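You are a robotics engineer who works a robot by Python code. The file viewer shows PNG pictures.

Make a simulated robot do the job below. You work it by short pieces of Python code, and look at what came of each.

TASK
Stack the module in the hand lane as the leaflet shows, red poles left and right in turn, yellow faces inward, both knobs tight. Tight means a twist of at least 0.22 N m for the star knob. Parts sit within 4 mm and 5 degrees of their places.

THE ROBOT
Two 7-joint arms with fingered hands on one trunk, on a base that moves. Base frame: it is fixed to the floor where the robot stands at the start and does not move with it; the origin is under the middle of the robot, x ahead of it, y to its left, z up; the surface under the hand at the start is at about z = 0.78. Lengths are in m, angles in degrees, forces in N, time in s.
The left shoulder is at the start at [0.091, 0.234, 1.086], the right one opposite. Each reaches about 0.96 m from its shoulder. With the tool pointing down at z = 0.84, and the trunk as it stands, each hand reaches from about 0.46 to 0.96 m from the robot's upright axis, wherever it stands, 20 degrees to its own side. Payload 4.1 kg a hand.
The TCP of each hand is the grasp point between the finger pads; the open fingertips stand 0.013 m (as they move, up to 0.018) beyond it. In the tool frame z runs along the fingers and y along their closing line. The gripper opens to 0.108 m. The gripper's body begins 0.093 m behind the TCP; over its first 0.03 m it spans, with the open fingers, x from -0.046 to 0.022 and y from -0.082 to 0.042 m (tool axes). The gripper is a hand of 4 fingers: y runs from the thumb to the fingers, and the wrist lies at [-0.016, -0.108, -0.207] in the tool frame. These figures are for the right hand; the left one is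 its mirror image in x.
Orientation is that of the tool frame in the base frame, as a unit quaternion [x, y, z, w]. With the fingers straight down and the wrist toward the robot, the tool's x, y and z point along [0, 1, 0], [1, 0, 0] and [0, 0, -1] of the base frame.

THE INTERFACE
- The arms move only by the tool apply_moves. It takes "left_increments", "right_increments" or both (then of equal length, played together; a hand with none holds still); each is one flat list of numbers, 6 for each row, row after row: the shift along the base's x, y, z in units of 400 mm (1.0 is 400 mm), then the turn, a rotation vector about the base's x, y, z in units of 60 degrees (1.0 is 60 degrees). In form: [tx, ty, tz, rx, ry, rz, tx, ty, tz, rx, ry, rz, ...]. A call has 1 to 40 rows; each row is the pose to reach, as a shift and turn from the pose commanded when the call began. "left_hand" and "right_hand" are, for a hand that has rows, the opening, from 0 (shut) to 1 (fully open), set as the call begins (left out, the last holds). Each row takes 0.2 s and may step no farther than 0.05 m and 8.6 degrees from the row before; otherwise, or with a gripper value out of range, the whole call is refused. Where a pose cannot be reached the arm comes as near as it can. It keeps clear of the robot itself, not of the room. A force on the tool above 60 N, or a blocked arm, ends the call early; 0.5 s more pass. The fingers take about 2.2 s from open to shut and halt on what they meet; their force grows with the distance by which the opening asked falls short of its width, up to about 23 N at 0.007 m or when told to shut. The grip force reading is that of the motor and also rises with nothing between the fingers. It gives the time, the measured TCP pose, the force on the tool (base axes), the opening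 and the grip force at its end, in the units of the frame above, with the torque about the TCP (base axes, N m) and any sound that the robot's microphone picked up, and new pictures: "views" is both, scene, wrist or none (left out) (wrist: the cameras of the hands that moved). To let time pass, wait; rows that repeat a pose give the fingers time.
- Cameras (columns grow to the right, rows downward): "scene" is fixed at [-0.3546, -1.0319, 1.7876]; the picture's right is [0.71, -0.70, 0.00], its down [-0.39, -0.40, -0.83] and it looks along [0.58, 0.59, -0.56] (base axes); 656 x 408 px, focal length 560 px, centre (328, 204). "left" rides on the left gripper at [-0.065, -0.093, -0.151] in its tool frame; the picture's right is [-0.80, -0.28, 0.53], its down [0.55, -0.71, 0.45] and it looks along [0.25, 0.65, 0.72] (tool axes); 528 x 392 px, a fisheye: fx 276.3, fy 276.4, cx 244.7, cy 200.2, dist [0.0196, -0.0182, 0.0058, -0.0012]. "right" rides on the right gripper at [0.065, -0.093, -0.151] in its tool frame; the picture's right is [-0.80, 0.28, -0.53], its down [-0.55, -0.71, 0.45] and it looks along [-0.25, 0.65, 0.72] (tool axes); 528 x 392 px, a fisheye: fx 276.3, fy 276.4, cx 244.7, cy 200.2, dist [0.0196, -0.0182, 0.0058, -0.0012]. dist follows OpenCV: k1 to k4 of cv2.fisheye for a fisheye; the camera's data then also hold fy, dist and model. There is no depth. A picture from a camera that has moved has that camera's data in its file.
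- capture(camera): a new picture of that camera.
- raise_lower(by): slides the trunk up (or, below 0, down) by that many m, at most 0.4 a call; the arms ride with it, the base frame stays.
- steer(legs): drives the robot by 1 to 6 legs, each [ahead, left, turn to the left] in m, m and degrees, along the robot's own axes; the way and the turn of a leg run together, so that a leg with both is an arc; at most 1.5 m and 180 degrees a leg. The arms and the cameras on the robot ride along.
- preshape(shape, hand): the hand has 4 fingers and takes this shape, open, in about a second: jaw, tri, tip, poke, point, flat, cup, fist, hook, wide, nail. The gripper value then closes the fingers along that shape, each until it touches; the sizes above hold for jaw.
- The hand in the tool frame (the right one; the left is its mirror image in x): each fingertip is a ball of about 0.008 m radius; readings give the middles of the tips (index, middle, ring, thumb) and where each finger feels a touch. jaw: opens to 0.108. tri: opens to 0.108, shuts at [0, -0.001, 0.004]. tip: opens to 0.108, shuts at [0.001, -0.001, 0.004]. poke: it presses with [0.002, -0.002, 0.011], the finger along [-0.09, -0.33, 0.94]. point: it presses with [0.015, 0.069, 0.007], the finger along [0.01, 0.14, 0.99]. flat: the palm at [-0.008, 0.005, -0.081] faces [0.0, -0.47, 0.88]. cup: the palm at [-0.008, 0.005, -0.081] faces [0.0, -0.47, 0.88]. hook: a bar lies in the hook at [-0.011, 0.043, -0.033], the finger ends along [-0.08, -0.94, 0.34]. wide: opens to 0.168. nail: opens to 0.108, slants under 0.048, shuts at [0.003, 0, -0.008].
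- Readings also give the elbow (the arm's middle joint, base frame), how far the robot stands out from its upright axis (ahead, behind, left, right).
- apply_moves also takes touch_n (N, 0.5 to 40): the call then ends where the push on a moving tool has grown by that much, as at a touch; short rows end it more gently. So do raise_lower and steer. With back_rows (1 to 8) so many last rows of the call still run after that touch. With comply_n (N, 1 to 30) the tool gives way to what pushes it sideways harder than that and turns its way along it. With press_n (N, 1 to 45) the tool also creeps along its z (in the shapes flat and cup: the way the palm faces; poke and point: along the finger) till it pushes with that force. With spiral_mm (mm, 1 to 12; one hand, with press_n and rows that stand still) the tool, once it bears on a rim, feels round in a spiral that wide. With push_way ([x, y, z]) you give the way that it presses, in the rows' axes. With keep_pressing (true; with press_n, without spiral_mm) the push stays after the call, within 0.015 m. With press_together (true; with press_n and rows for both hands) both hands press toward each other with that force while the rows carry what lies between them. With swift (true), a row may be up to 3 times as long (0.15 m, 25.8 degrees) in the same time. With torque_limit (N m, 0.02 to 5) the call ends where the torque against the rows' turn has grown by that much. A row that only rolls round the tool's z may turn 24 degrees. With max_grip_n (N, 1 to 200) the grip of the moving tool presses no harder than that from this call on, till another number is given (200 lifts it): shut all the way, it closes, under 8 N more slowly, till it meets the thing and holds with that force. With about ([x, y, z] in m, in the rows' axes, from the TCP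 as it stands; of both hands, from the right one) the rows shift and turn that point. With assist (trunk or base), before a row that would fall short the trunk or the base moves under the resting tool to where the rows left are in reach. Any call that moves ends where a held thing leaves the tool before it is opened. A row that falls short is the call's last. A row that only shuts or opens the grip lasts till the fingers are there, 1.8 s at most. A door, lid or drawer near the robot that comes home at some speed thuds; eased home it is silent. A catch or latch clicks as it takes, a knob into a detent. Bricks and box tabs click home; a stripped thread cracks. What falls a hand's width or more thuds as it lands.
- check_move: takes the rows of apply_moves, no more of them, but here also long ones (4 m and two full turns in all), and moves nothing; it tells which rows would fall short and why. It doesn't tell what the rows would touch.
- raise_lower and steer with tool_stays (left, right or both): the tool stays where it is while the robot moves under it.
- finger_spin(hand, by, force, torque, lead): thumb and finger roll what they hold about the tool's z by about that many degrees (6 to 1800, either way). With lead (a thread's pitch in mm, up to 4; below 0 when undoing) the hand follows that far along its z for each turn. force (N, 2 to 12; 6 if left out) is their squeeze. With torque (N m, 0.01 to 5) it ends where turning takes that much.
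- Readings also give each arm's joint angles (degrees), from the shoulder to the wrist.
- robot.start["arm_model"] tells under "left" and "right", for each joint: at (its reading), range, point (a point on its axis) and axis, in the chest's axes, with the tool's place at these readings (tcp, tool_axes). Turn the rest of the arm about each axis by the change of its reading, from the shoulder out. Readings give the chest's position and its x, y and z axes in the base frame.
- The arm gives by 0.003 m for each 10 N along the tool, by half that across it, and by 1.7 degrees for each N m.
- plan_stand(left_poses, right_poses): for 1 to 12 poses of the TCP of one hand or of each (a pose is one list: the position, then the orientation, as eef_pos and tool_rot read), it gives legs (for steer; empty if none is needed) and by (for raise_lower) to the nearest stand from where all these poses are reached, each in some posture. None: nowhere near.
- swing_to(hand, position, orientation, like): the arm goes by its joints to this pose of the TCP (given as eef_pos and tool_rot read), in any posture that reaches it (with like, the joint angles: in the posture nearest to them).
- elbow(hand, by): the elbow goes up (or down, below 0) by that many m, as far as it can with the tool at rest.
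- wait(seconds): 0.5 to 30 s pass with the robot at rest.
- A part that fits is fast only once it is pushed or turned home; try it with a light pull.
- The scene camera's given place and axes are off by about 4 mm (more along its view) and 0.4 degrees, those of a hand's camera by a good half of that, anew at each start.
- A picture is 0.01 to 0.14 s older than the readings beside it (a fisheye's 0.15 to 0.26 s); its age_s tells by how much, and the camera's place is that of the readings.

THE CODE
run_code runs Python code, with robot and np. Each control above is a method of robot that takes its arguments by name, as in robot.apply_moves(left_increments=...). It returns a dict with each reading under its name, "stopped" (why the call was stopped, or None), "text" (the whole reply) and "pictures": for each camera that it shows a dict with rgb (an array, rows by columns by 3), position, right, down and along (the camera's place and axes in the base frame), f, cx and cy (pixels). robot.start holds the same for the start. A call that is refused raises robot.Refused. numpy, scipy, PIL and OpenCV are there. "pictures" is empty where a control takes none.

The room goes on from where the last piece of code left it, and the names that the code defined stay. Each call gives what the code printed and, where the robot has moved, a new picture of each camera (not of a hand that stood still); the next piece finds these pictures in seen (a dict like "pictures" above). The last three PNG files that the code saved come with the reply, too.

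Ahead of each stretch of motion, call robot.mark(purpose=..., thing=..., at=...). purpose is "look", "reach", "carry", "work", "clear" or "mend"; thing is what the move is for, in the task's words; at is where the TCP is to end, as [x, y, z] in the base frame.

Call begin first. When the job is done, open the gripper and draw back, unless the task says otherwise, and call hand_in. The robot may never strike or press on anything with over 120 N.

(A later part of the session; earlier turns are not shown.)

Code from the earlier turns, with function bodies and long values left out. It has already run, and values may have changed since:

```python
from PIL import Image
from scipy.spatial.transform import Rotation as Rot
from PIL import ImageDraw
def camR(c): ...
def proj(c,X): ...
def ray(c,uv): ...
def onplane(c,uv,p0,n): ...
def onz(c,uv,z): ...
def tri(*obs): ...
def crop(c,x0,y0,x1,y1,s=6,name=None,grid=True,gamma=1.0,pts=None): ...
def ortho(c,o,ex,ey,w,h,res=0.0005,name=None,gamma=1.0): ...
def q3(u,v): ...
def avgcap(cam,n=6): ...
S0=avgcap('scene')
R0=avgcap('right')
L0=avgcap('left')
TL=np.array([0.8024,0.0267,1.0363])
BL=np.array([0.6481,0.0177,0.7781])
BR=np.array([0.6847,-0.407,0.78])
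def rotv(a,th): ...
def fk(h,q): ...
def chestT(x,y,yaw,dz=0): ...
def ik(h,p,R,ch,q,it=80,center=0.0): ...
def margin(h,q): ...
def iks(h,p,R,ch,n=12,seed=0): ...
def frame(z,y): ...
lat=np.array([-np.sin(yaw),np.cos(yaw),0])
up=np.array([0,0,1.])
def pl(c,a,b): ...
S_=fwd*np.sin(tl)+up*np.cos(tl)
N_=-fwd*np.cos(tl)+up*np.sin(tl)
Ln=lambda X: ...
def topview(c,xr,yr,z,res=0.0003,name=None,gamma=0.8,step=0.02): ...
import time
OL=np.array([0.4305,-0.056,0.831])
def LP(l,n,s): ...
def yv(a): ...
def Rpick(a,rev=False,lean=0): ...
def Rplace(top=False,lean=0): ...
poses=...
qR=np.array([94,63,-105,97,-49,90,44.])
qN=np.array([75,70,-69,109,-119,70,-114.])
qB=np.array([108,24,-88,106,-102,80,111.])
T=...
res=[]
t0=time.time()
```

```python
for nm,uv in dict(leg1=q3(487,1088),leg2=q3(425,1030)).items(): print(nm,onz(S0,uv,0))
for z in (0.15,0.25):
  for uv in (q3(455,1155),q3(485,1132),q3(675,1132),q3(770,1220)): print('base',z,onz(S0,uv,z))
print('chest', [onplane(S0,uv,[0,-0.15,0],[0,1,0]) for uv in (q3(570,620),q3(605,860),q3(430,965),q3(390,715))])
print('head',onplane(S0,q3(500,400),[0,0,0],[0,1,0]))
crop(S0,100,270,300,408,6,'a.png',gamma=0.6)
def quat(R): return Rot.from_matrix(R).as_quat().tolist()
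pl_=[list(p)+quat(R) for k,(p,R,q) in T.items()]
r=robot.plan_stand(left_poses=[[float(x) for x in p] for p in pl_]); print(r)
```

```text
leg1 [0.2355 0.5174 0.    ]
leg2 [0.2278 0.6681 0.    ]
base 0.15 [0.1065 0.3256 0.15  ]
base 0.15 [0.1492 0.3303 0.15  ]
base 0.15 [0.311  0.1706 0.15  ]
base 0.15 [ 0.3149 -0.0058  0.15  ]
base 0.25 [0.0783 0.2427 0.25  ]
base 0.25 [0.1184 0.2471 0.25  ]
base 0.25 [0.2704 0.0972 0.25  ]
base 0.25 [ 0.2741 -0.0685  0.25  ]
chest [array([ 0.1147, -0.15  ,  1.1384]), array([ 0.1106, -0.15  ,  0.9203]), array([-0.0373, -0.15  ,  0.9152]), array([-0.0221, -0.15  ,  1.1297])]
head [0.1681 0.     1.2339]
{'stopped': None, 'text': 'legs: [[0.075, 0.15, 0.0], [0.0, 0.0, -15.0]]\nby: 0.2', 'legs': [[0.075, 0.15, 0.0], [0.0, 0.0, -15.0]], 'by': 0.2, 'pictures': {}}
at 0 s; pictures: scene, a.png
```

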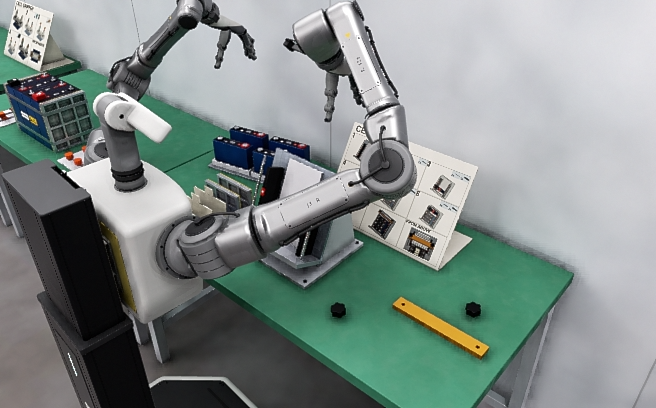

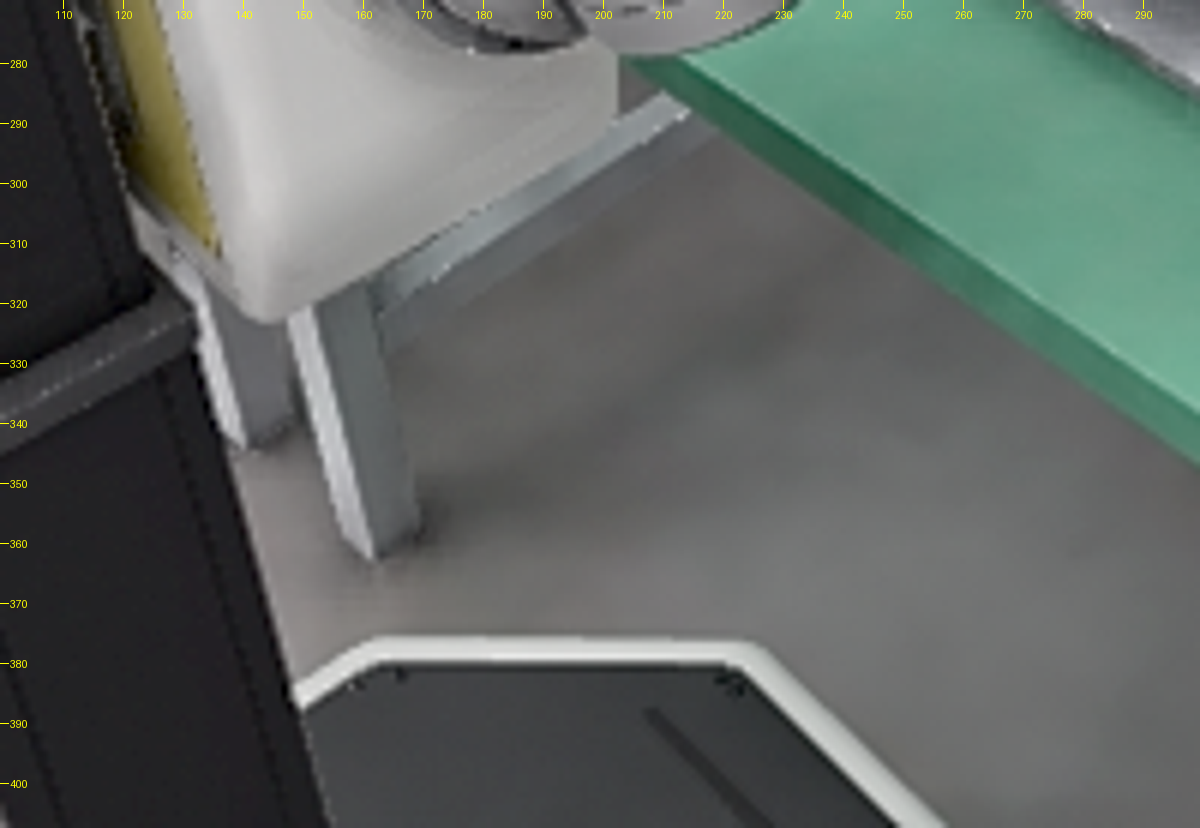

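```python
CAMT={'right':dict(p=np.array([0.065,-0.093,-0.151])),'left':dict(p=np.array([-0.065,-0.093,-0.151]))}
for h,c in (('left',L0),('right',R0)):
    Rt=Rot.from_quat(robot.start[h+'_tool_rot']).as_matrix(); pt=np.array(robot.start[h+'_eef_pos'])
    CAMT[h]=dict(p=Rt.T@(c['position']-pt),R=Rt.T@camR(c)); print(CAMT[h])
def vcam(h,p,R):
    c=dict(L0); Rc=R@CAMT[h]['R']; c.update(position=np.array(p)+R@CAMT[h]['p'],right=Rc[:,0],down=Rc[:,1],along=Rc[:,2]); return c
STAND=(-0.06,0.25,-30,0.15); ch=chestT(*STAND)
def Rtilt(yawd,tilt): return frame(-up*np.cos(np.radians(tilt))+yv(yawd)*np.sin(np.radians(tilt)),yv(yawd)*np.cos(np.radians(tilt))+up*np.sin(np.radians(tilt)))
lanepts=np.array([LP(0.08,0.09,0),LP(-0.08,0.09,0),LP(0.105,0.045,0.21),LP(-0.105,0.045,0.21),LP(0,0,0.2)])
print('lane in scene',proj(S0,lanepts).round())
for p,yw,ti in (([0.40,-0.38,0.97],25,25),([0.42,-0.36,0.98],20,25),([0.40,-0.36,0.95],20,30),([0.42,-0.38,1.0],30,20)):
    R=Rtilt(yw,ti); c=vcam('right',p,R); print(p,yw,ti,'cam',c['position'])
    print(' lane',proj(c,lanepts).round().tolist(),' leaflet',proj(c,np.array([TL,BL,BR,BR+TL-BL])).round().tolist())
    for q,m,pt in iks('right',p,R,ch,6)[:3]: print('  ',q.round(),round(m),pt[3],pt[5],proj(S0,pt[[1,3,5]]).round().tolist())
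```

```text
{'p': array([-0.0643, -0.0915, -0.1508]), 'R': array([[-0.7967,  0.5506,  0.2492],
       [-0.2845, -0.7054,  0.6492],
       [ 0.5332,  0.4463,  0.7187]])}
{'p': array([ 0.0639, -0.0934, -0.15  ]), 'R': array([[-0.7981, -0.5476, -0.2514],
       [ 0.281 , -0.7073,  0.6486],
       [-0.533 ,  0.447 ,  0.7184]])}
lane in scene [[240. 230.]
 [282. 255.]
 [264. 155.]
 [322. 182.]
 [302. 172.]]
[0.4, -0.38, 0.97] 25 25 cam [ 0.2388 -0.3846  1.0665]
 lane [[-23.0, 86.0], [9.0, 154.0], [86.0, -12.0], [167.0, 39.0], [126.0, 32.0]]  leaflet [[200.0, 48.0], [103.0, 133.0], [248.0, 273.0], [344.0, 163.0]]
   [ 39.  58. -34.  67. -56.  52. 110.] 62 [-0.0706 -0.353   1.0864] [ 0.2387 -0.4732  1.1118] [[40.0, 183.0], [167.0, 322.0], [344.0, 261.0]]
   [ 34.  42.  -3.  65. -86.  71. 117.] 44 [-0.0314 -0.308   1.0128] [ 0.2387 -0.4732  1.1118] [[39.0, 183.0], [179.0, 326.0], [344.0, 261.0]]
   [  94.   10.  125.   70.  -43. -104. -116.] 11 [ 0.2464 -0.168   1.2469] [ 0.2387 -0.4731  1.1118] [[42.0, 173.0], [242.0, 141.0], [344.0, 261.0]]
[0.42, -0.36, 0.98] 20 25 cam [ 0.259  -0.3506  1.0765]
 lane [[-55.0, 103.0], [-17.0, 183.0], [58.0, -15.0], [149.0, 43.0], [102.0, 32.0]]  leaflet [[182.0, 42.0], [83.0, 138.0], [240.0, 278.0], [335.0, 162.0]]
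   [ 41.  61. -41.  73. -57.  41. 119.] 53 [-0.0716 -0.3598  1.1049] [ 0.2512 -0.4388  1.1218] [[40.0, 182.0], [167.0, 316.0], [336.0, 246.0]]
   [ 34.  38.   1.  71. -96.  69. 126.] 46 [-0.0202 -0.294   0.9974] [ 0.2512 -0.4387  1.1218] [[39.0, 183.0], [181.0, 325.0], [336.0, 246.0]]
   [  96.    5.  123.   76.  -39. -101. -113.] 14 [ 0.2625 -0.1309  1.2512] [ 0.2512 -0.4387  1.1218] [[42.0, 172.0], [237.0, 131.0], [336.0, 246.0]]
[0.4, -0.36, 0.95] 20 30 cam [ 0.2316 -0.3533  1.0332]
 lane [[-44.0, 87.0], [-2.0, 160.0], [75.0, -17.0], [170.0, 35.0], [118.0, 29.0]]  leaflet [[183.0, 50.0], [85.0, 140.0], [246.0, 276.0], [333.0, 162.0]]
   [ 32.  57. -31.  74. -56.  42. 111.] 61 [-0.0962 -0.3415  1.0562] [ 0.2203 -0.4427  1.0751] [[39.0, 184.0], [153.0, 338.0], [326.0, 273.0]]
   [ 28.  35.   6.  72. -93.  67. 119.] 48 [-0.0407 -0.2709  0.9636] [ 0.2203 -0.4427  1.0751] [[38.0, 184.0], [168.0, 337.0], [326.0, 273.0]]
   [  93.    7.  126.   78.  -35. -105. -118.] 10 [ 0.2554 -0.1485  1.2302] [ 0.2202 -0.4427  1.0751] [[42.0, 173.0], [240.0, 144.0], [326.0, 273.0]]
[0.42, -0.38, 1.0] 30 20 cam [ 0.2676 -0.3942  1.109 ]
 lane [[-12.0, 94.0], [12.0, 165.0], [92.0, -4.0], [162.0, 52.0], [129.0, 41.0]]  leaflet [[217.0, 51.0], [117.0, 135.0], [249.0, 283.0], [358.0, 177.0]]
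   [ 49.  58. -41.  61. -56.  59. 111.] 56 [-0.0294 -0.3594  1.1236] [ 0.2788 -0.4803  1.1575] [[41.0, 181.0], [187.0, 296.0], [362.0, 234.0]]
   [ 44.  46. -13.  59. -82.  73. 116.] 42 [-0.0021 -0.33    1.0647] [ 0.2788 -0.4803  1.1575] [[40.0, 182.0], [195.0, 304.0], [362.0, 234.0]]
   [  97.   11.  123.   62.  -49. -102. -112.] 13 [ 0.2464 -0.1664  1.2647] [ 0.2787 -0.4803  1.1574] [[42.0, 172.0], [240.0, 133.0], [362.0, 234.0]]
at 0 s; pictures: none, as the robot has not moved
```

```python
def aim(h,C,target,uv,roll):
    c0=dict(L0); c0.update(position=np.zeros(3),right=np.array([1.,0,0]),down=np.array([0,1.,0]),along=np.array([0,0,1.]))
    dt=CAMT[h]['R']@ray(c0,uv); dw=np.array(target)-C; dw/=np.linalg.norm(dw)
    A=frame(dt,[0,0,1]); B=frame(dw,[0,0,-1]); R=rotv(dw,np.radians(roll))@B@A.T
    return np.array(C)-R@CAMT[h]['p'],R
for C in ([0.27,-0.36,1.07],):
  for uv in ((120,170),(140,130)):
   for roll in (-20,0,20,40):
    p,R=aim('right',np.array(C),LP(0,0.06,0.1),uv,roll); c=vcam('right',p,R)
    print(uv,roll,'tcp',p,'z',R[:,2],'y',R[:,1],'finger',p+0.07*R[:,1])
    print(' lane',proj(c,lanepts).round().tolist(),' leaflet',proj(c,np.array([TL,BL,BR,BR+TL-BL])).round().tolist())
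    for q,m,pt in iks('right',p,R,ch,3)[:1]: print('  ',q.round(),round(m),pt[3],pt[5],proj(S0,pt[[1,3,5]]).round().tolist())
```

```text
(120, 170) -20 tcp [ 0.4226 -0.263   1.0188] z [ 0.4349  0.451  -0.7794] y [0.3752 0.6961 0.6121] finger [ 0.4489 -0.2143  1.0616]
 lane [[44.0, 161.0], [46.0, 244.0], [172.0, 107.0], [239.0, 183.0], [201.0, 164.0]]  leaflet [[273.0, 198.0], [157.0, 258.0], [270.0, 444.0], [404.0, 340.0]]
(120, 170) 0 tcp [ 0.4141 -0.2712  0.9882] z [ 0.2571  0.5251 -0.8113] y [0.624  0.5508 0.5543] finger [ 0.4577 -0.2327  1.027 ]
 lane [[45.0, 190.0], [75.0, 266.0], [148.0, 93.0], [237.0, 143.0], [195.0, 137.0]]  leaflet [[275.0, 146.0], [183.0, 240.0], [343.0, 383.0], [440.0, 249.0]]
(120, 170) 20 tcp [ 0.3962 -0.2736  0.9607] z [ 0.0896  0.62   -0.7794] y [0.8241 0.3933 0.4076] finger [ 0.4539 -0.2461  0.9893]
 lane [[57.0, 216.0], [109.0, 275.0], [121.0, 88.0], [223.0, 105.0], [180.0, 114.0]]  leaflet [[260.0, 97.0], [202.0, 215.0], [394.0, 306.0], [450.0, 151.0]]
(120, 170) 40 tcp [ 0.3712 -0.2699  0.9397] z [-0.0475  0.7244 -0.6877] y [0.9514 0.2425 0.1897] finger [ 0.4378 -0.2529  0.953 ]
 lane [[76.0, 235.0], [144.0, 272.0], [93.0, 93.0], [197.0, 74.0], [158.0, 96.0]]  leaflet [[230.0, 54.0], [212.0, 184.0], [421.0, 218.0], [433.0, 53.0]]
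(140, 130) -20 tcp [ 0.4228 -0.2763  0.9995] z [ 0.415   0.3164 -0.8531] y [0.4153 0.7684 0.487 ] finger [ 0.4519 -0.2225  1.0336]
 lane [[64.0, 118.0], [61.0, 200.0], [196.0, 71.0], [258.0, 151.0], [221.0, 129.0]]  leaflet [[291.0, 169.0], [170.0, 219.0], [262.0, 414.0], [404.0, 327.0]]
(140, 130) 0 tcp [ 0.407  -0.2813  0.9682] z [ 0.199   0.4064 -0.8918] y [0.637  0.6378 0.4328] finger [ 0.4516 -0.2366  0.9985]
 lane [[64.0, 147.0], [89.0, 222.0], [173.0, 55.0], [260.0, 111.0], [217.0, 102.0]]  leaflet [[297.0, 118.0], [198.0, 203.0], [339.0, 362.0], [451.0, 240.0]]
(140, 130) 20 tcp [ 0.3825 -0.2796  0.9427] z [-0.0045  0.5218 -0.8531] y [0.8145 0.4968 0.2995] finger [ 0.4395 -0.2449  0.9636]
 lane [[74.0, 172.0], [122.0, 233.0], [146.0, 49.0], [248.0, 72.0], [204.0, 77.0]]  leaflet [[287.0, 67.0], [219.0, 180.0], [399.0, 291.0], [473.0, 143.0]]
(140, 130) 40 tcp [ 0.3523 -0.2716  0.926 ] z [-0.1711  0.6486 -0.7417] y [0.9263 0.3624 0.1031] finger [ 0.4172 -0.2463  0.9332]
 lane [[92.0, 192.0], [157.0, 232.0], [117.0, 53.0], [224.0, 39.0], [183.0, 59.0]]  leaflet [[259.0, 22.0], [231.0, 150.0], [437.0, 207.0], [466.0, 43.0]]
at 0 s; pictures: none, as the robot has not moved
```

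```python
for C in ([0.22,-0.40,1.10],[0.18,-0.36,1.10]):
  for uv in ((110,170),):
   for roll in (-20,0,20):
    p,R=aim('right',np.array(C),LP(0,0.06,0.1),uv,roll); c=vcam('right',p,R)
    print(uv,roll,'tcp',p,'z',R[:,2],'y',R[:,1],'finger',p+0.07*R[:,1])
    print(' lane',proj(c,lanepts).round().tolist(),' leaflet',proj(c,np.array([TL,BL,BR,BR+TL-BL])).round().tolist())
    for q0 in ([39,58,-34,67,-56,52,110],[39,50,-10,67,-30,80,100]):
        q,e,pt=ik('right',p,R,ch,q0,60,0.3); print('  ',q.round(),round(e,4),pt[3],pt[5],proj(S0,pt[[1,3,5]]).round().tolist())
```

```text
(110, 170) -20 tcp [ 0.381  -0.3198  1.0455] z [ 0.4591  0.4157 -0.7852] y [0.4707 0.6357 0.6118] finger [ 0.414  -0.2753  1.0883]
 lane [[41.0, 166.0], [56.0, 239.0], [150.0, 109.0], [210.0, 177.0], [178.0, 159.0]]  leaflet [[246.0, 180.0], [144.0, 241.0], [254.0, 400.0], [368.0, 304.0]]
   [ 42.  59. -37.  68. -35.  69.  88.] 0.0 [-0.0588 -0.3574  1.102 ] [ 0.2474 -0.4852  1.1434] [[40.0, 182.0], [173.0, 313.0], [352.0, 248.0]]
   [ 42.  57. -34.  67. -38.  70.  90.] 0.0 [-0.0562 -0.3544  1.0944] [ 0.2474 -0.4852  1.1434] [[40.0, 182.0], [174.0, 314.0], [352.0, 248.0]]
(110, 170) 0 tcp [ 0.3706 -0.328   1.0137] z [ 0.2892  0.5    -0.8163] y [0.7041 0.4666 0.5353] finger [ 0.4199 -0.2954  1.0511]
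 lane [[44.0, 192.0], [82.0, 253.0], [127.0, 99.0], [207.0, 143.0], [171.0, 136.0]]  leaflet [[243.0, 135.0], [165.0, 225.0], [314.0, 342.0], [395.0, 221.0]]
   [ 44.  60. -44.  65. -34.  67. 103.] 0.0 [-0.0614 -0.3605  1.1102] [ 0.2452 -0.4939  1.1211] [[40.0, 182.0], [172.0, 311.0], [354.0, 260.0]]
   [ 43.  59. -41.  65. -36.  68. 105.] 0.0 [-0.0598 -0.358   1.1035] [ 0.2452 -0.4939  1.1211] [[40.0, 182.0], [173.0, 313.0], [354.0, 260.0]]
(110, 170) 20 tcp [ 0.3511 -0.3293  0.9853] z [ 0.1313  0.6052 -0.7852] y [0.8814 0.2913 0.3719] finger [ 0.4128 -0.309   1.0113]
 lane [[55.0, 214.0], [111.0, 258.0], [103.0, 97.0], [193.0, 112.0], [157.0, 117.0]]  leaflet [[226.0, 93.0], [180.0, 203.0], [355.0, 271.0], [399.0, 133.0]]
   [ 46.  64. -56.  66. -28.  64. 117.] 0.0 [-0.071  -0.3671  1.1295] [ 0.2359 -0.4982  1.0995] [[41.0, 182.0], [167.0, 308.0], [352.0, 273.0]]
   [ 45.  63. -53.  65. -30.  65. 118.] 0.0 [-0.0706 -0.3655  1.124 ] [ 0.2359 -0.4982  1.0995] [[40.0, 182.0], [168.0, 309.0], [352.0, 273.0]]
(110, 170) -20 tcp [ 0.3504 -0.3039  1.0441] z [ 0.5088  0.3407 -0.7906] y [0.5596 0.567  0.6044] finger [ 0.3896 -0.2642  1.0864]
 lane [[35.0, 168.0], [64.0, 248.0], [144.0, 101.0], [214.0, 176.0], [175.0, 153.0]]  leaflet [[234.0, 166.0], [137.0, 231.0], [255.0, 379.0], [354.0, 285.0]]
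   [ 32.  63. -29.  83. -40.  56.  96.] 0.0 [-0.121  -0.3555  1.0893] [ 0.1953 -0.4479  1.1439] [[39.0, 184.0], [141.0, 337.0], [318.0, 252.0]]
   [ 31.  61. -25.  82. -45.  58.  98.] 0.0 [-0.1164 -0.3503  1.0757] [ 0.1953 -0.4479  1.1439] [[38.0, 184.0], [143.0, 340.0], [318.0, 252.0]]
(110, 170) 0 tcp [ 0.3388 -0.3107  1.0124] z [ 0.3524  0.448  -0.8216] y [0.7662 0.366  0.5282] finger [ 0.3924 -0.2851  1.0494]
 lane [[39.0, 195.0], [92.0, 259.0], [119.0, 94.0], [211.0, 141.0], [167.0, 132.0]]  leaflet [[227.0, 125.0], [155.0, 218.0], [310.0, 322.0], [377.0, 206.0]]
   [ 33.  67. -39.  82. -35.  53. 109.] 0.0 [-0.1289 -0.3623  1.1102] [ 0.1917 -0.4563  1.1218] [[39.0, 183.0], [136.0, 333.0], [320.0, 264.0]]
   [ 32.  65. -35.  81. -39.  54. 111.] 0.0 [-0.1272 -0.3592  1.1005] [ 0.1917 -0.4563  1.1218] [[39.0, 184.0], [137.0, 335.0], [320.0, 264.0]]
(110, 170) 20 tcp [ 0.3191 -0.3095  0.9841] z [ 0.2112  0.5747 -0.7906] y [0.9159 0.1661 0.3655] finger [ 0.3832 -0.2979  1.0097]
 lane [[51.0, 220.0], [123.0, 259.0], [93.0, 96.0], [197.0, 108.0], [151.0, 115.0]]  leaflet [[207.0, 88.0], [168.0, 200.0], [345.0, 253.0], [377.0, 123.0]]
   [ 38.  73. -54.  83. -25.  48. 120.] 0.0 [-0.1382 -0.3713  1.1481] [ 0.1818 -0.4594  1.1002] [[40.0, 183.0], [129.0, 322.0], [317.0, 276.0]]
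   [ 37.  72. -52.  83. -27.  48. 121.] 0.0 [-0.1384 -0.3701  1.1424] [ 0.1818 -0.4594  1.1002] [[39.0, 183.0], [129.0, 324.0], [317.0, 276.0]]
at 0 s; pictures: none, as the robot has not moved
```

```python
pW,RW=aim('right',np.array([0.22,-0.41,1.10]),LP(0,0.06,0.1),(115,170),-15); print(pW)
neg={id(qR):[92,64,-88,114,134,-90,-114],id(qN):[67,69,-71,128,47,-77,84],id(qB):[113,26,-99,129,73,-75,-46]}
for st in (STAND,(-0.08,0.27,-30,0.15)):
  ch=chestT(*st); print(st)
  for k,(p,R,q0) in T.items():
    s=k
    for qq in (q0,neg[id(q0)]):
        q,e,pt=ik('left',p,R,ch,qq,60,0.3); s+=f'  | {q.round()} m{margin("left",q):.0f} e{e*1000:.0f} elb{pt[3].round(2)}'
    print(s)
from scipy.spatial.transform import Slerp
ST=dict(robot.start)
def upd(r):
    for k,v in r.items():
        if k not in('pictures',): ST[k]=v
    return r
def pose(h): return np.array(ST[h+'_eef_pos'],float),Rot.from_quat(ST[h+'_tool_rot']).as_matrix()
def show(r,hs=('left',)):
    print('t',r.get('time_s'),'stopped:',r.get('stopped'))
    for h in hs:
        print(' ',h,'p',r[h+'_eef_pos'],'q',r[h+'_tool_rot'],'F',r[h+'_ft_force'],'T',r[h+'_ft_torque'],'w',r[h+'_gripper_width'],'g',r[h+'_grip_force'],'J',r[h+'_joint angles'])
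    known=('time_s','left_','right_','trunk','robot x','stands','chest')
    for l in r['text'].split('\n'):
        if not l.startswith(known) or 'touch' in l or 'mean' in l: print('  >',l)
def mkpath(start,wps,v=0.2,w=38,smooth=0.4,n=None):
    # wps: (p,R[,v]) ; returns poses at 0.2 s steps, eased and with blended corners
    dt=0.01; Ps=[start[0]]; Qs=[Rot.from_matrix(start[1]).as_quat()]; p0,R0_=start
    for wp in wps:
        p1,R1=np.array(wp[0],float),wp[1]; vv=wp[2] if len(wp)>2 else v
        rv=Rot.from_matrix(R1@R0_.T).as_rotvec()
        Tt=max(np.linalg.norm(p1-p0)/vv,np.degrees(np.linalg.norm(rv))/w,dt); k=int(np.ceil(Tt/dt))
        u=np.arange(1,k+1)/k
        Ps+=list(p0+u[:,None]*(p1-p0)); Qs+=list((Rot.from_rotvec(u[:,None]*rv)*Rot.from_matrix(R0_)).as_quat())
        p0,R0_=p1,R1
    Ps=np.array(Ps);Qs=np.array(Qs)
    for i in range(1,len(Qs)):
        if Qs[i]@Qs[i-1]<0: Qs[i]*=-1
    k=max(1,int(smooth/dt)); X=np.c_[Ps,Qs]; X=np.r_[np.repeat(X[:1],k-1,0),X,np.repeat(X[-1:],k-1,0)]
    X=np.stack([np.convolve(X[:,j],np.ones(k)/k,'valid') for j in range(7)],1)
    nn=n or max(1,int(np.ceil((len(X)-1)*dt/0.2)))
    idx=np.round(np.arange(1,nn+1)*(len(X)-1)/nn).astype(int)
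    return [(X[i,:3],Rot.from_quat(X[i,3:]).as_matrix()) for i in idx]
def rows(start,path):
    out=[]
    for p,R in path: out+=list((p-start[0])/0.4)+list(np.degrees(Rot.from_matrix(R@start[1].T).as_rotvec())/60)
    return [float(x) for x in out]
def chk(h,wps,**k):
    s=pose(h); pa=mkpath(s,wps,**k); print('rows',len(pa))
    if len(pa)>40: pa=mkpath(s,wps,**{**k,'n':40})
    r=robot.check_move(**{h+'_increments':rows(s,pa)}); print(r['text']); return r
def go(h,wps,hand=None,v=0.2,w=38,smooth=0.4,hold=0,quiet=False,**kw):
    s=pose(h); pa=mkpath(s,wps,v,w,smooth) if wps else []
    pa=pa+[pa[-1] if pa else s]*hold
    while pa:
        m=len(pa) if len(pa)<=40 else min(40,(len(pa)+1)//2)
        part,pa=pa[:m],pa[m:]
        a={h+'_increments':rows(s,part)}
        if hand is not None: a[h+'_hand']=float(hand)
        r=upd(robot.apply_moves(**a,**kw))
        if not quiet or r['stopped']: show(r,(h,))
        if r['stopped']: break
        s=part[-1]
    return r
def op(wd): return wd/0.108
```

```text
[ 0.3774 -0.3275  1.039 ]
(-0.06, 0.25, -30, 0.15)
ep1r  | [ 67.  64. -91.  91. -56.  74.  61.] m41 e0 elb[0.5  0.52 1.2 ]  | [ 64.  65. -76. 112. 118. -76. -95.] m32 e0 elb[0.5  0.53 1.2 ]
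ep2  | [  91.   49. -115.  134. -134.   86.  -31.] m10 e0 elb[0.52 0.38 1.29]  | [  57.   59.  -98.  144.   23. -108.  139.] m0 e33 elb[0.49 0.52 1.13]
s3r  | [ 65.  61. -88. 122. -70.  61.  95.] m22 e0 elb[0.5  0.51 1.19]  | [ 76.  63. -93. 144. 105. -52. -64.] m0 e0 elb[0.51 0.5  1.24]
cFR  | [  73.   68.  -92.   79. -123.   58.  -91.] m41 e0 elb[0.5  0.53 1.24]  | [ 52.  67. -73.  96.  39. -71. 101.] m44 e0 elb[0.48 0.57 1.16]
cFL  | [  54.   89.  -78.   92. -126.   50.  -97.] m38 e0 elb[0.42 0.67 1.26]  | [ 34.  88. -66. 109.  35. -57. 102.] m35 e0 elb[0.4  0.69 1.21]
cNRr  | [  70.   54. -101.   42.  -41.   92.   36.] m23 e0 elb[0.51 0.46 1.18]  | [  67.   56.  -75.   63.  123.  -93. -119.] m22 e0 elb[0.51 0.47 1.18]
cNRr_up  | [  83.   62. -106.   51.  -37.   97.   42.] m18 e0 elb[0.51 0.48 1.27]  | [  79.   64.  -81.   69.  133.  -98. -113.] m17 e0 elb[0.51 0.49 1.27]
cNLr  | [ 62.  76. -97.  62. -46.  88.  30.] m27 e0 elb[0.47 0.6  1.22]  | [  56.   78.  -73.   81.  124.  -90. -125.] m25 e0 elb[0.46 0.61 1.22]
cNLr_up  | [  78.   84. -103.   69.  -44.   96.   35.] m19 e0 elb[0.45 0.62 1.29]  | [  75.   86.  -84.   86.  134.  -96. -122.] m19 e0 elb[0.45 0.62 1.3 ]
B0  | [ 105.    4. -101.   87.  -98.   80.  139.] m27 e0 elb[0.37 0.11 1.29]  | [ 106.    5. -106.  110.   79.  -78.  -18.] m28 e0 elb[0.38 0.11 1.31]
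B4  | [ 119.   19. -102.   89.  -83.   78.  124.] m37 e0 elb[0.39 0.18 1.42]  | [ 120.   21. -100.  113.   93.  -78.  -34.] m31 e0 elb[0.39 0.18 1.43]
(-0.08, 0.27, -30, 0.15)
ep1r  | [ 69.  61. -92.  86. -54.  76.  59.] m39 e0 elb[0.49 0.52 1.2 ]  | [ 65.  62. -76. 106. 119. -78. -96.] m37 e0 elb[0.48 0.53 1.19]
ep2  | [  91.   50. -112.  129. -132.   84.  -37.] m15 e0 elb[0.5  0.41 1.29]  | [  62.   58.  -99.  144.   27. -104.  140.] m0 e0 elb[0.48 0.52 1.15]
s3r  | [ 67.  59. -88. 118. -67.  62.  92.] m26 e0 elb[0.49 0.51 1.19]  | [ 74.  61. -89. 139. 109. -55. -66.] m5 e0 elb[0.49 0.51 1.23]
cFR  | [  74.   64.  -93.   72. -120.   57.  -94.] m44 e0 elb[0.49 0.53 1.24]  | [ 54.  64. -74.  91.  40. -70.  99.] m45 e0 elb[0.47 0.57 1.15]
cFL  | [  58.   86.  -81.   88. -125.   51.  -98.] m39 e0 elb[0.42 0.67 1.25]  | [ 37.  85. -67. 105.  37. -59. 100.] m39 e0 elb[0.39 0.69 1.2 ]
cNRr  | [  71.   48. -104.   30.  -37.   97.   32.] m18 e0 elb[0.49 0.44 1.17]  | [  69.   50.  -76.   52.  123.  -96. -122.] m19 e0 elb[0.5  0.45 1.18]
cNRr_up  | [  83.   56. -108.   41.  -34.  101.   39.] m14 e0 elb[0.5  0.46 1.26]  | [  81.   58.  -81.   60.  132. -101. -116.] m14 e0 elb[0.5  0.47 1.26]
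cNLr  | [ 64.  72. -99.  56. -45.  90.  29.] m25 e0 elb[0.46 0.6  1.21]  | [  58.   74.  -74.   76.  124.  -92. -126.] m23 e0 elb[0.46 0.61 1.21]
cNLr_up  | [  79.   80. -105.   63.  -43.   98.   34.] m17 e0 elb[0.45 0.61 1.29]  | [  76.   82.  -85.   81.  134.  -98. -122.] m17 e0 elb[0.44 0.62 1.29]
B0  | [ 104.    4. -101.   82.  -98.   79.  134.] m27 e0 elb[0.36 0.13 1.29]  | [ 105.    5. -105.  106.   78.  -79.  -23.] m28 e0 elb[0.36 0.14 1.3 ]
B4  | [ 118.   18. -102.   84.  -83.   79.  119.] m36 e0 elb[0.37 0.19 1.41]  | [ 118.   20. -100.  108.   92.  -78.  -38.] m36 e0 elb[0.37 0.2  1.42]
at 0 s; pictures: none, as the robot has not moved
```

```python
res=[]
T2=dict(T); T2['s3r_up']=([0.277,0.216,1.02],Rpick(4.2,True),qR); T2['ep2_up']=([0.421,0.227,0.98],Rpick(4.2),qN)
for x,y,yw in ((-0.08,0.27,-30),(-0.10,0.30,-35),(-0.10,0.33,-30),(-0.08,0.32,-25),(-0.10,0.36,-35),(-0.06,0.3,-20)):
   for dz in (0.15,0.22):
    ch=chestT(x,y,yw,dz); ms=[]
    for k,(p,R,q0) in T2.items():
        q,e,pt=ik('left',p,R,ch,neg[id(q0)],45,0.3); ms.append(round(margin('left',q)) if e<2e-3 else -round(e*1000))
    res.append((min(ms),x,y,yw,dz,ms))
print(list(T2))
for r in res: print(r)
```

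```text
['ep1r', 'ep2', 's3r', 'cFR', 'cFL', 'cNRr', 'cNRr_up', 'cNLr', 'cNLr_up', 'B0', 'B4', 's3r_up', 'ep2_up']
(-96, -0.08, 0.27, -30, 0.15, [38, 0, 5, 45, 39, 19, 14, 24, 17, 28, 36, 2, -96])
(-44, -0.08, 0.27, -30, 0.22, [40, 10, 10, 49, 46, 19, 17, 26, 21, 25, 37, 3, -44])
(-73, -0.1, 0.3, -35, 0.15, [37, 2, 7, 45, 40, 17, 13, 24, 17, 33, 36, 5, -73])
(-25, -0.1, 0.3, -35, 0.22, [40, 11, 12, 50, 47, 15, 16, 25, 21, 29, 36, 5, -25])
(-4, -0.1, 0.33, -30, 0.15, [35, 8, 15, 44, 43, -2, 9, 22, 17, 24, 36, 12, -4])
(-21, -0.1, 0.33, -30, 0.22, [37, 15, 20, 48, 50, -21, 11, 24, 20, 20, 33, 13, 4])
(-3, -0.08, 0.32, -25, 0.15, [35, 8, 15, 42, 42, 10, 10, 23, 17, 18, 31, 12, -3])
(-18, -0.08, 0.32, -25, 0.22, [37, 14, 20, 47, 49, -18, 12, 25, 21, 15, 27, 13, 4])
(-3, -0.1, 0.36, -35, 0.15, [36, 8, 15, 43, 40, 14, 12, 24, 18, 26, 35, 12, -3])
(-13, -0.1, 0.36, -35, 0.22, [38, 14, 20, 47, 48, -13, 14, 26, 22, 22, 35, 13, 4])
(-14, -0.06, 0.3, -20, 0.15, [35, 7, 14, 42, 41, 14, 11, 23, 18, 14, 27, 11, -14])
(-13, -0.06, 0.3, -20, 0.22, [37, 13, 19, 46, 49, -13, 14, 25, 21, 10, 23, 12, 3])
at 0 s; pictures: none, as the robot has not moved
```

```python
robot.mark(purpose='reach',thing='first end plate',at=[0.469,0.231,0.865])
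r=upd(robot.raise_lower(by=0.18)); show(r,('left','right'))
r=upd(robot.steer(legs=[[-0.180,0.296,-32]])); show(r,('left','right')); print(r['robot x, y, heading'],r['chest position'],r['chest axes'])
```

```text
t 2.8 stopped: None
  left p [0.586, 0.3351, 1.3887] q [0.707, 0.707, -0.001, 0.0] F [-0.2, 0.3, 0.8] T [0.02, 0.02, 0.01] w 0.1077 g 0.1 J [80.1, 71.8, -23.9, 110.2, 83.1, -110.9, 50.8]
  right p [0.5354, -0.1708, 1.4113] q [0.707, 0.708, -0.001, -0.001] F [-0.8, -1.0, 0.2] T [-0.03, 0.02, 0.0] w 0.1075 g 0.1 J [102.0, 62.3, -40.3, 95.0, -96.6, 111.6, -127.5]
t 5.2 stopped: None
  left p [0.5823, 0.3037, 1.3896] q [0.874, 0.486, -0.001, -0.001] F [-0.4, 0.5, 0.2] T [-0.01, -0.01, -0.04] w 0.1077 g 0.1 J [80.2, 71.7, -24.0, 110.0, 83.1, -110.9, 50.6]
  right p [0.2734, -0.0956, 1.4104] q [0.874, 0.485, 0.0, -0.002] F [0.1, 0.5, -0.9] T [-0.01, 0.01, 0.0] w 0.1075 g 0.0 J [102.0, 62.2, -40.4, 94.8, -96.6, 111.6, -127.6]
[-0.0939, 0.3318, -31.7] [-0.0874, 0.3289, 1.25] [[0.8493, -0.5279, -0.005], [0.528, 0.8493, 0.0005], [0.004, -0.0031, 1.0]]
at 5 s; pictures: scene, right, left
```

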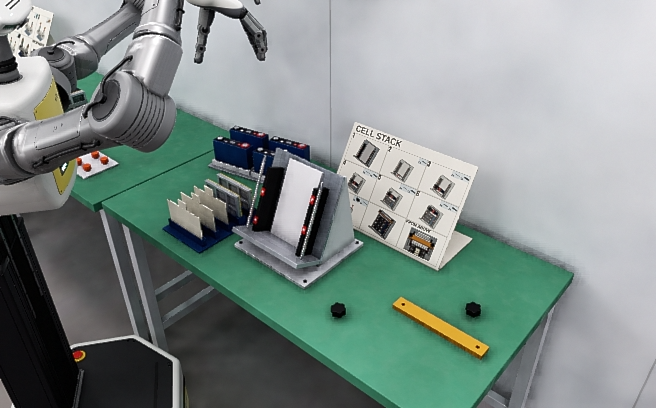

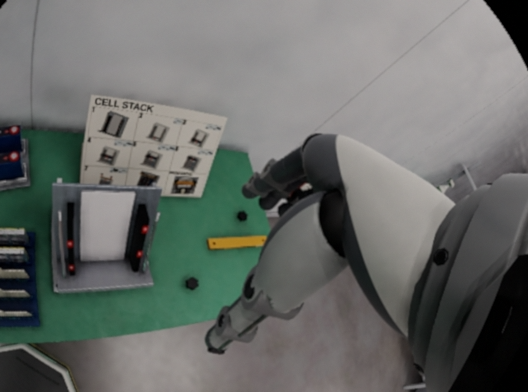

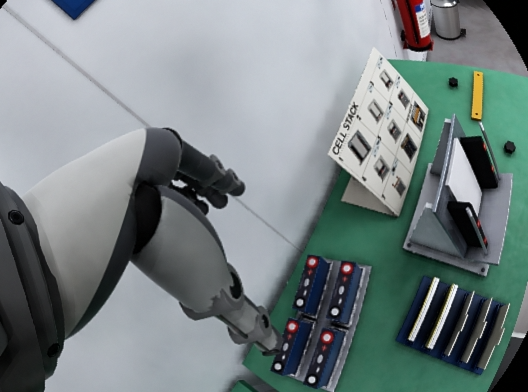

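```python
S1=avgcap('scene');R1=avgcap('right');L1=avgcap('left')
crop(S1,155,140,365,295,7,'a.png',gamma=0.8)
crop(R1,0,170,175,335,8,'b.png',gamma=0.6)
crop(L1,385,105,520,290,8,'c.png',gamma=0.7)
```

```text
at 5 s; pictures: a.png, b.png, c.png
```

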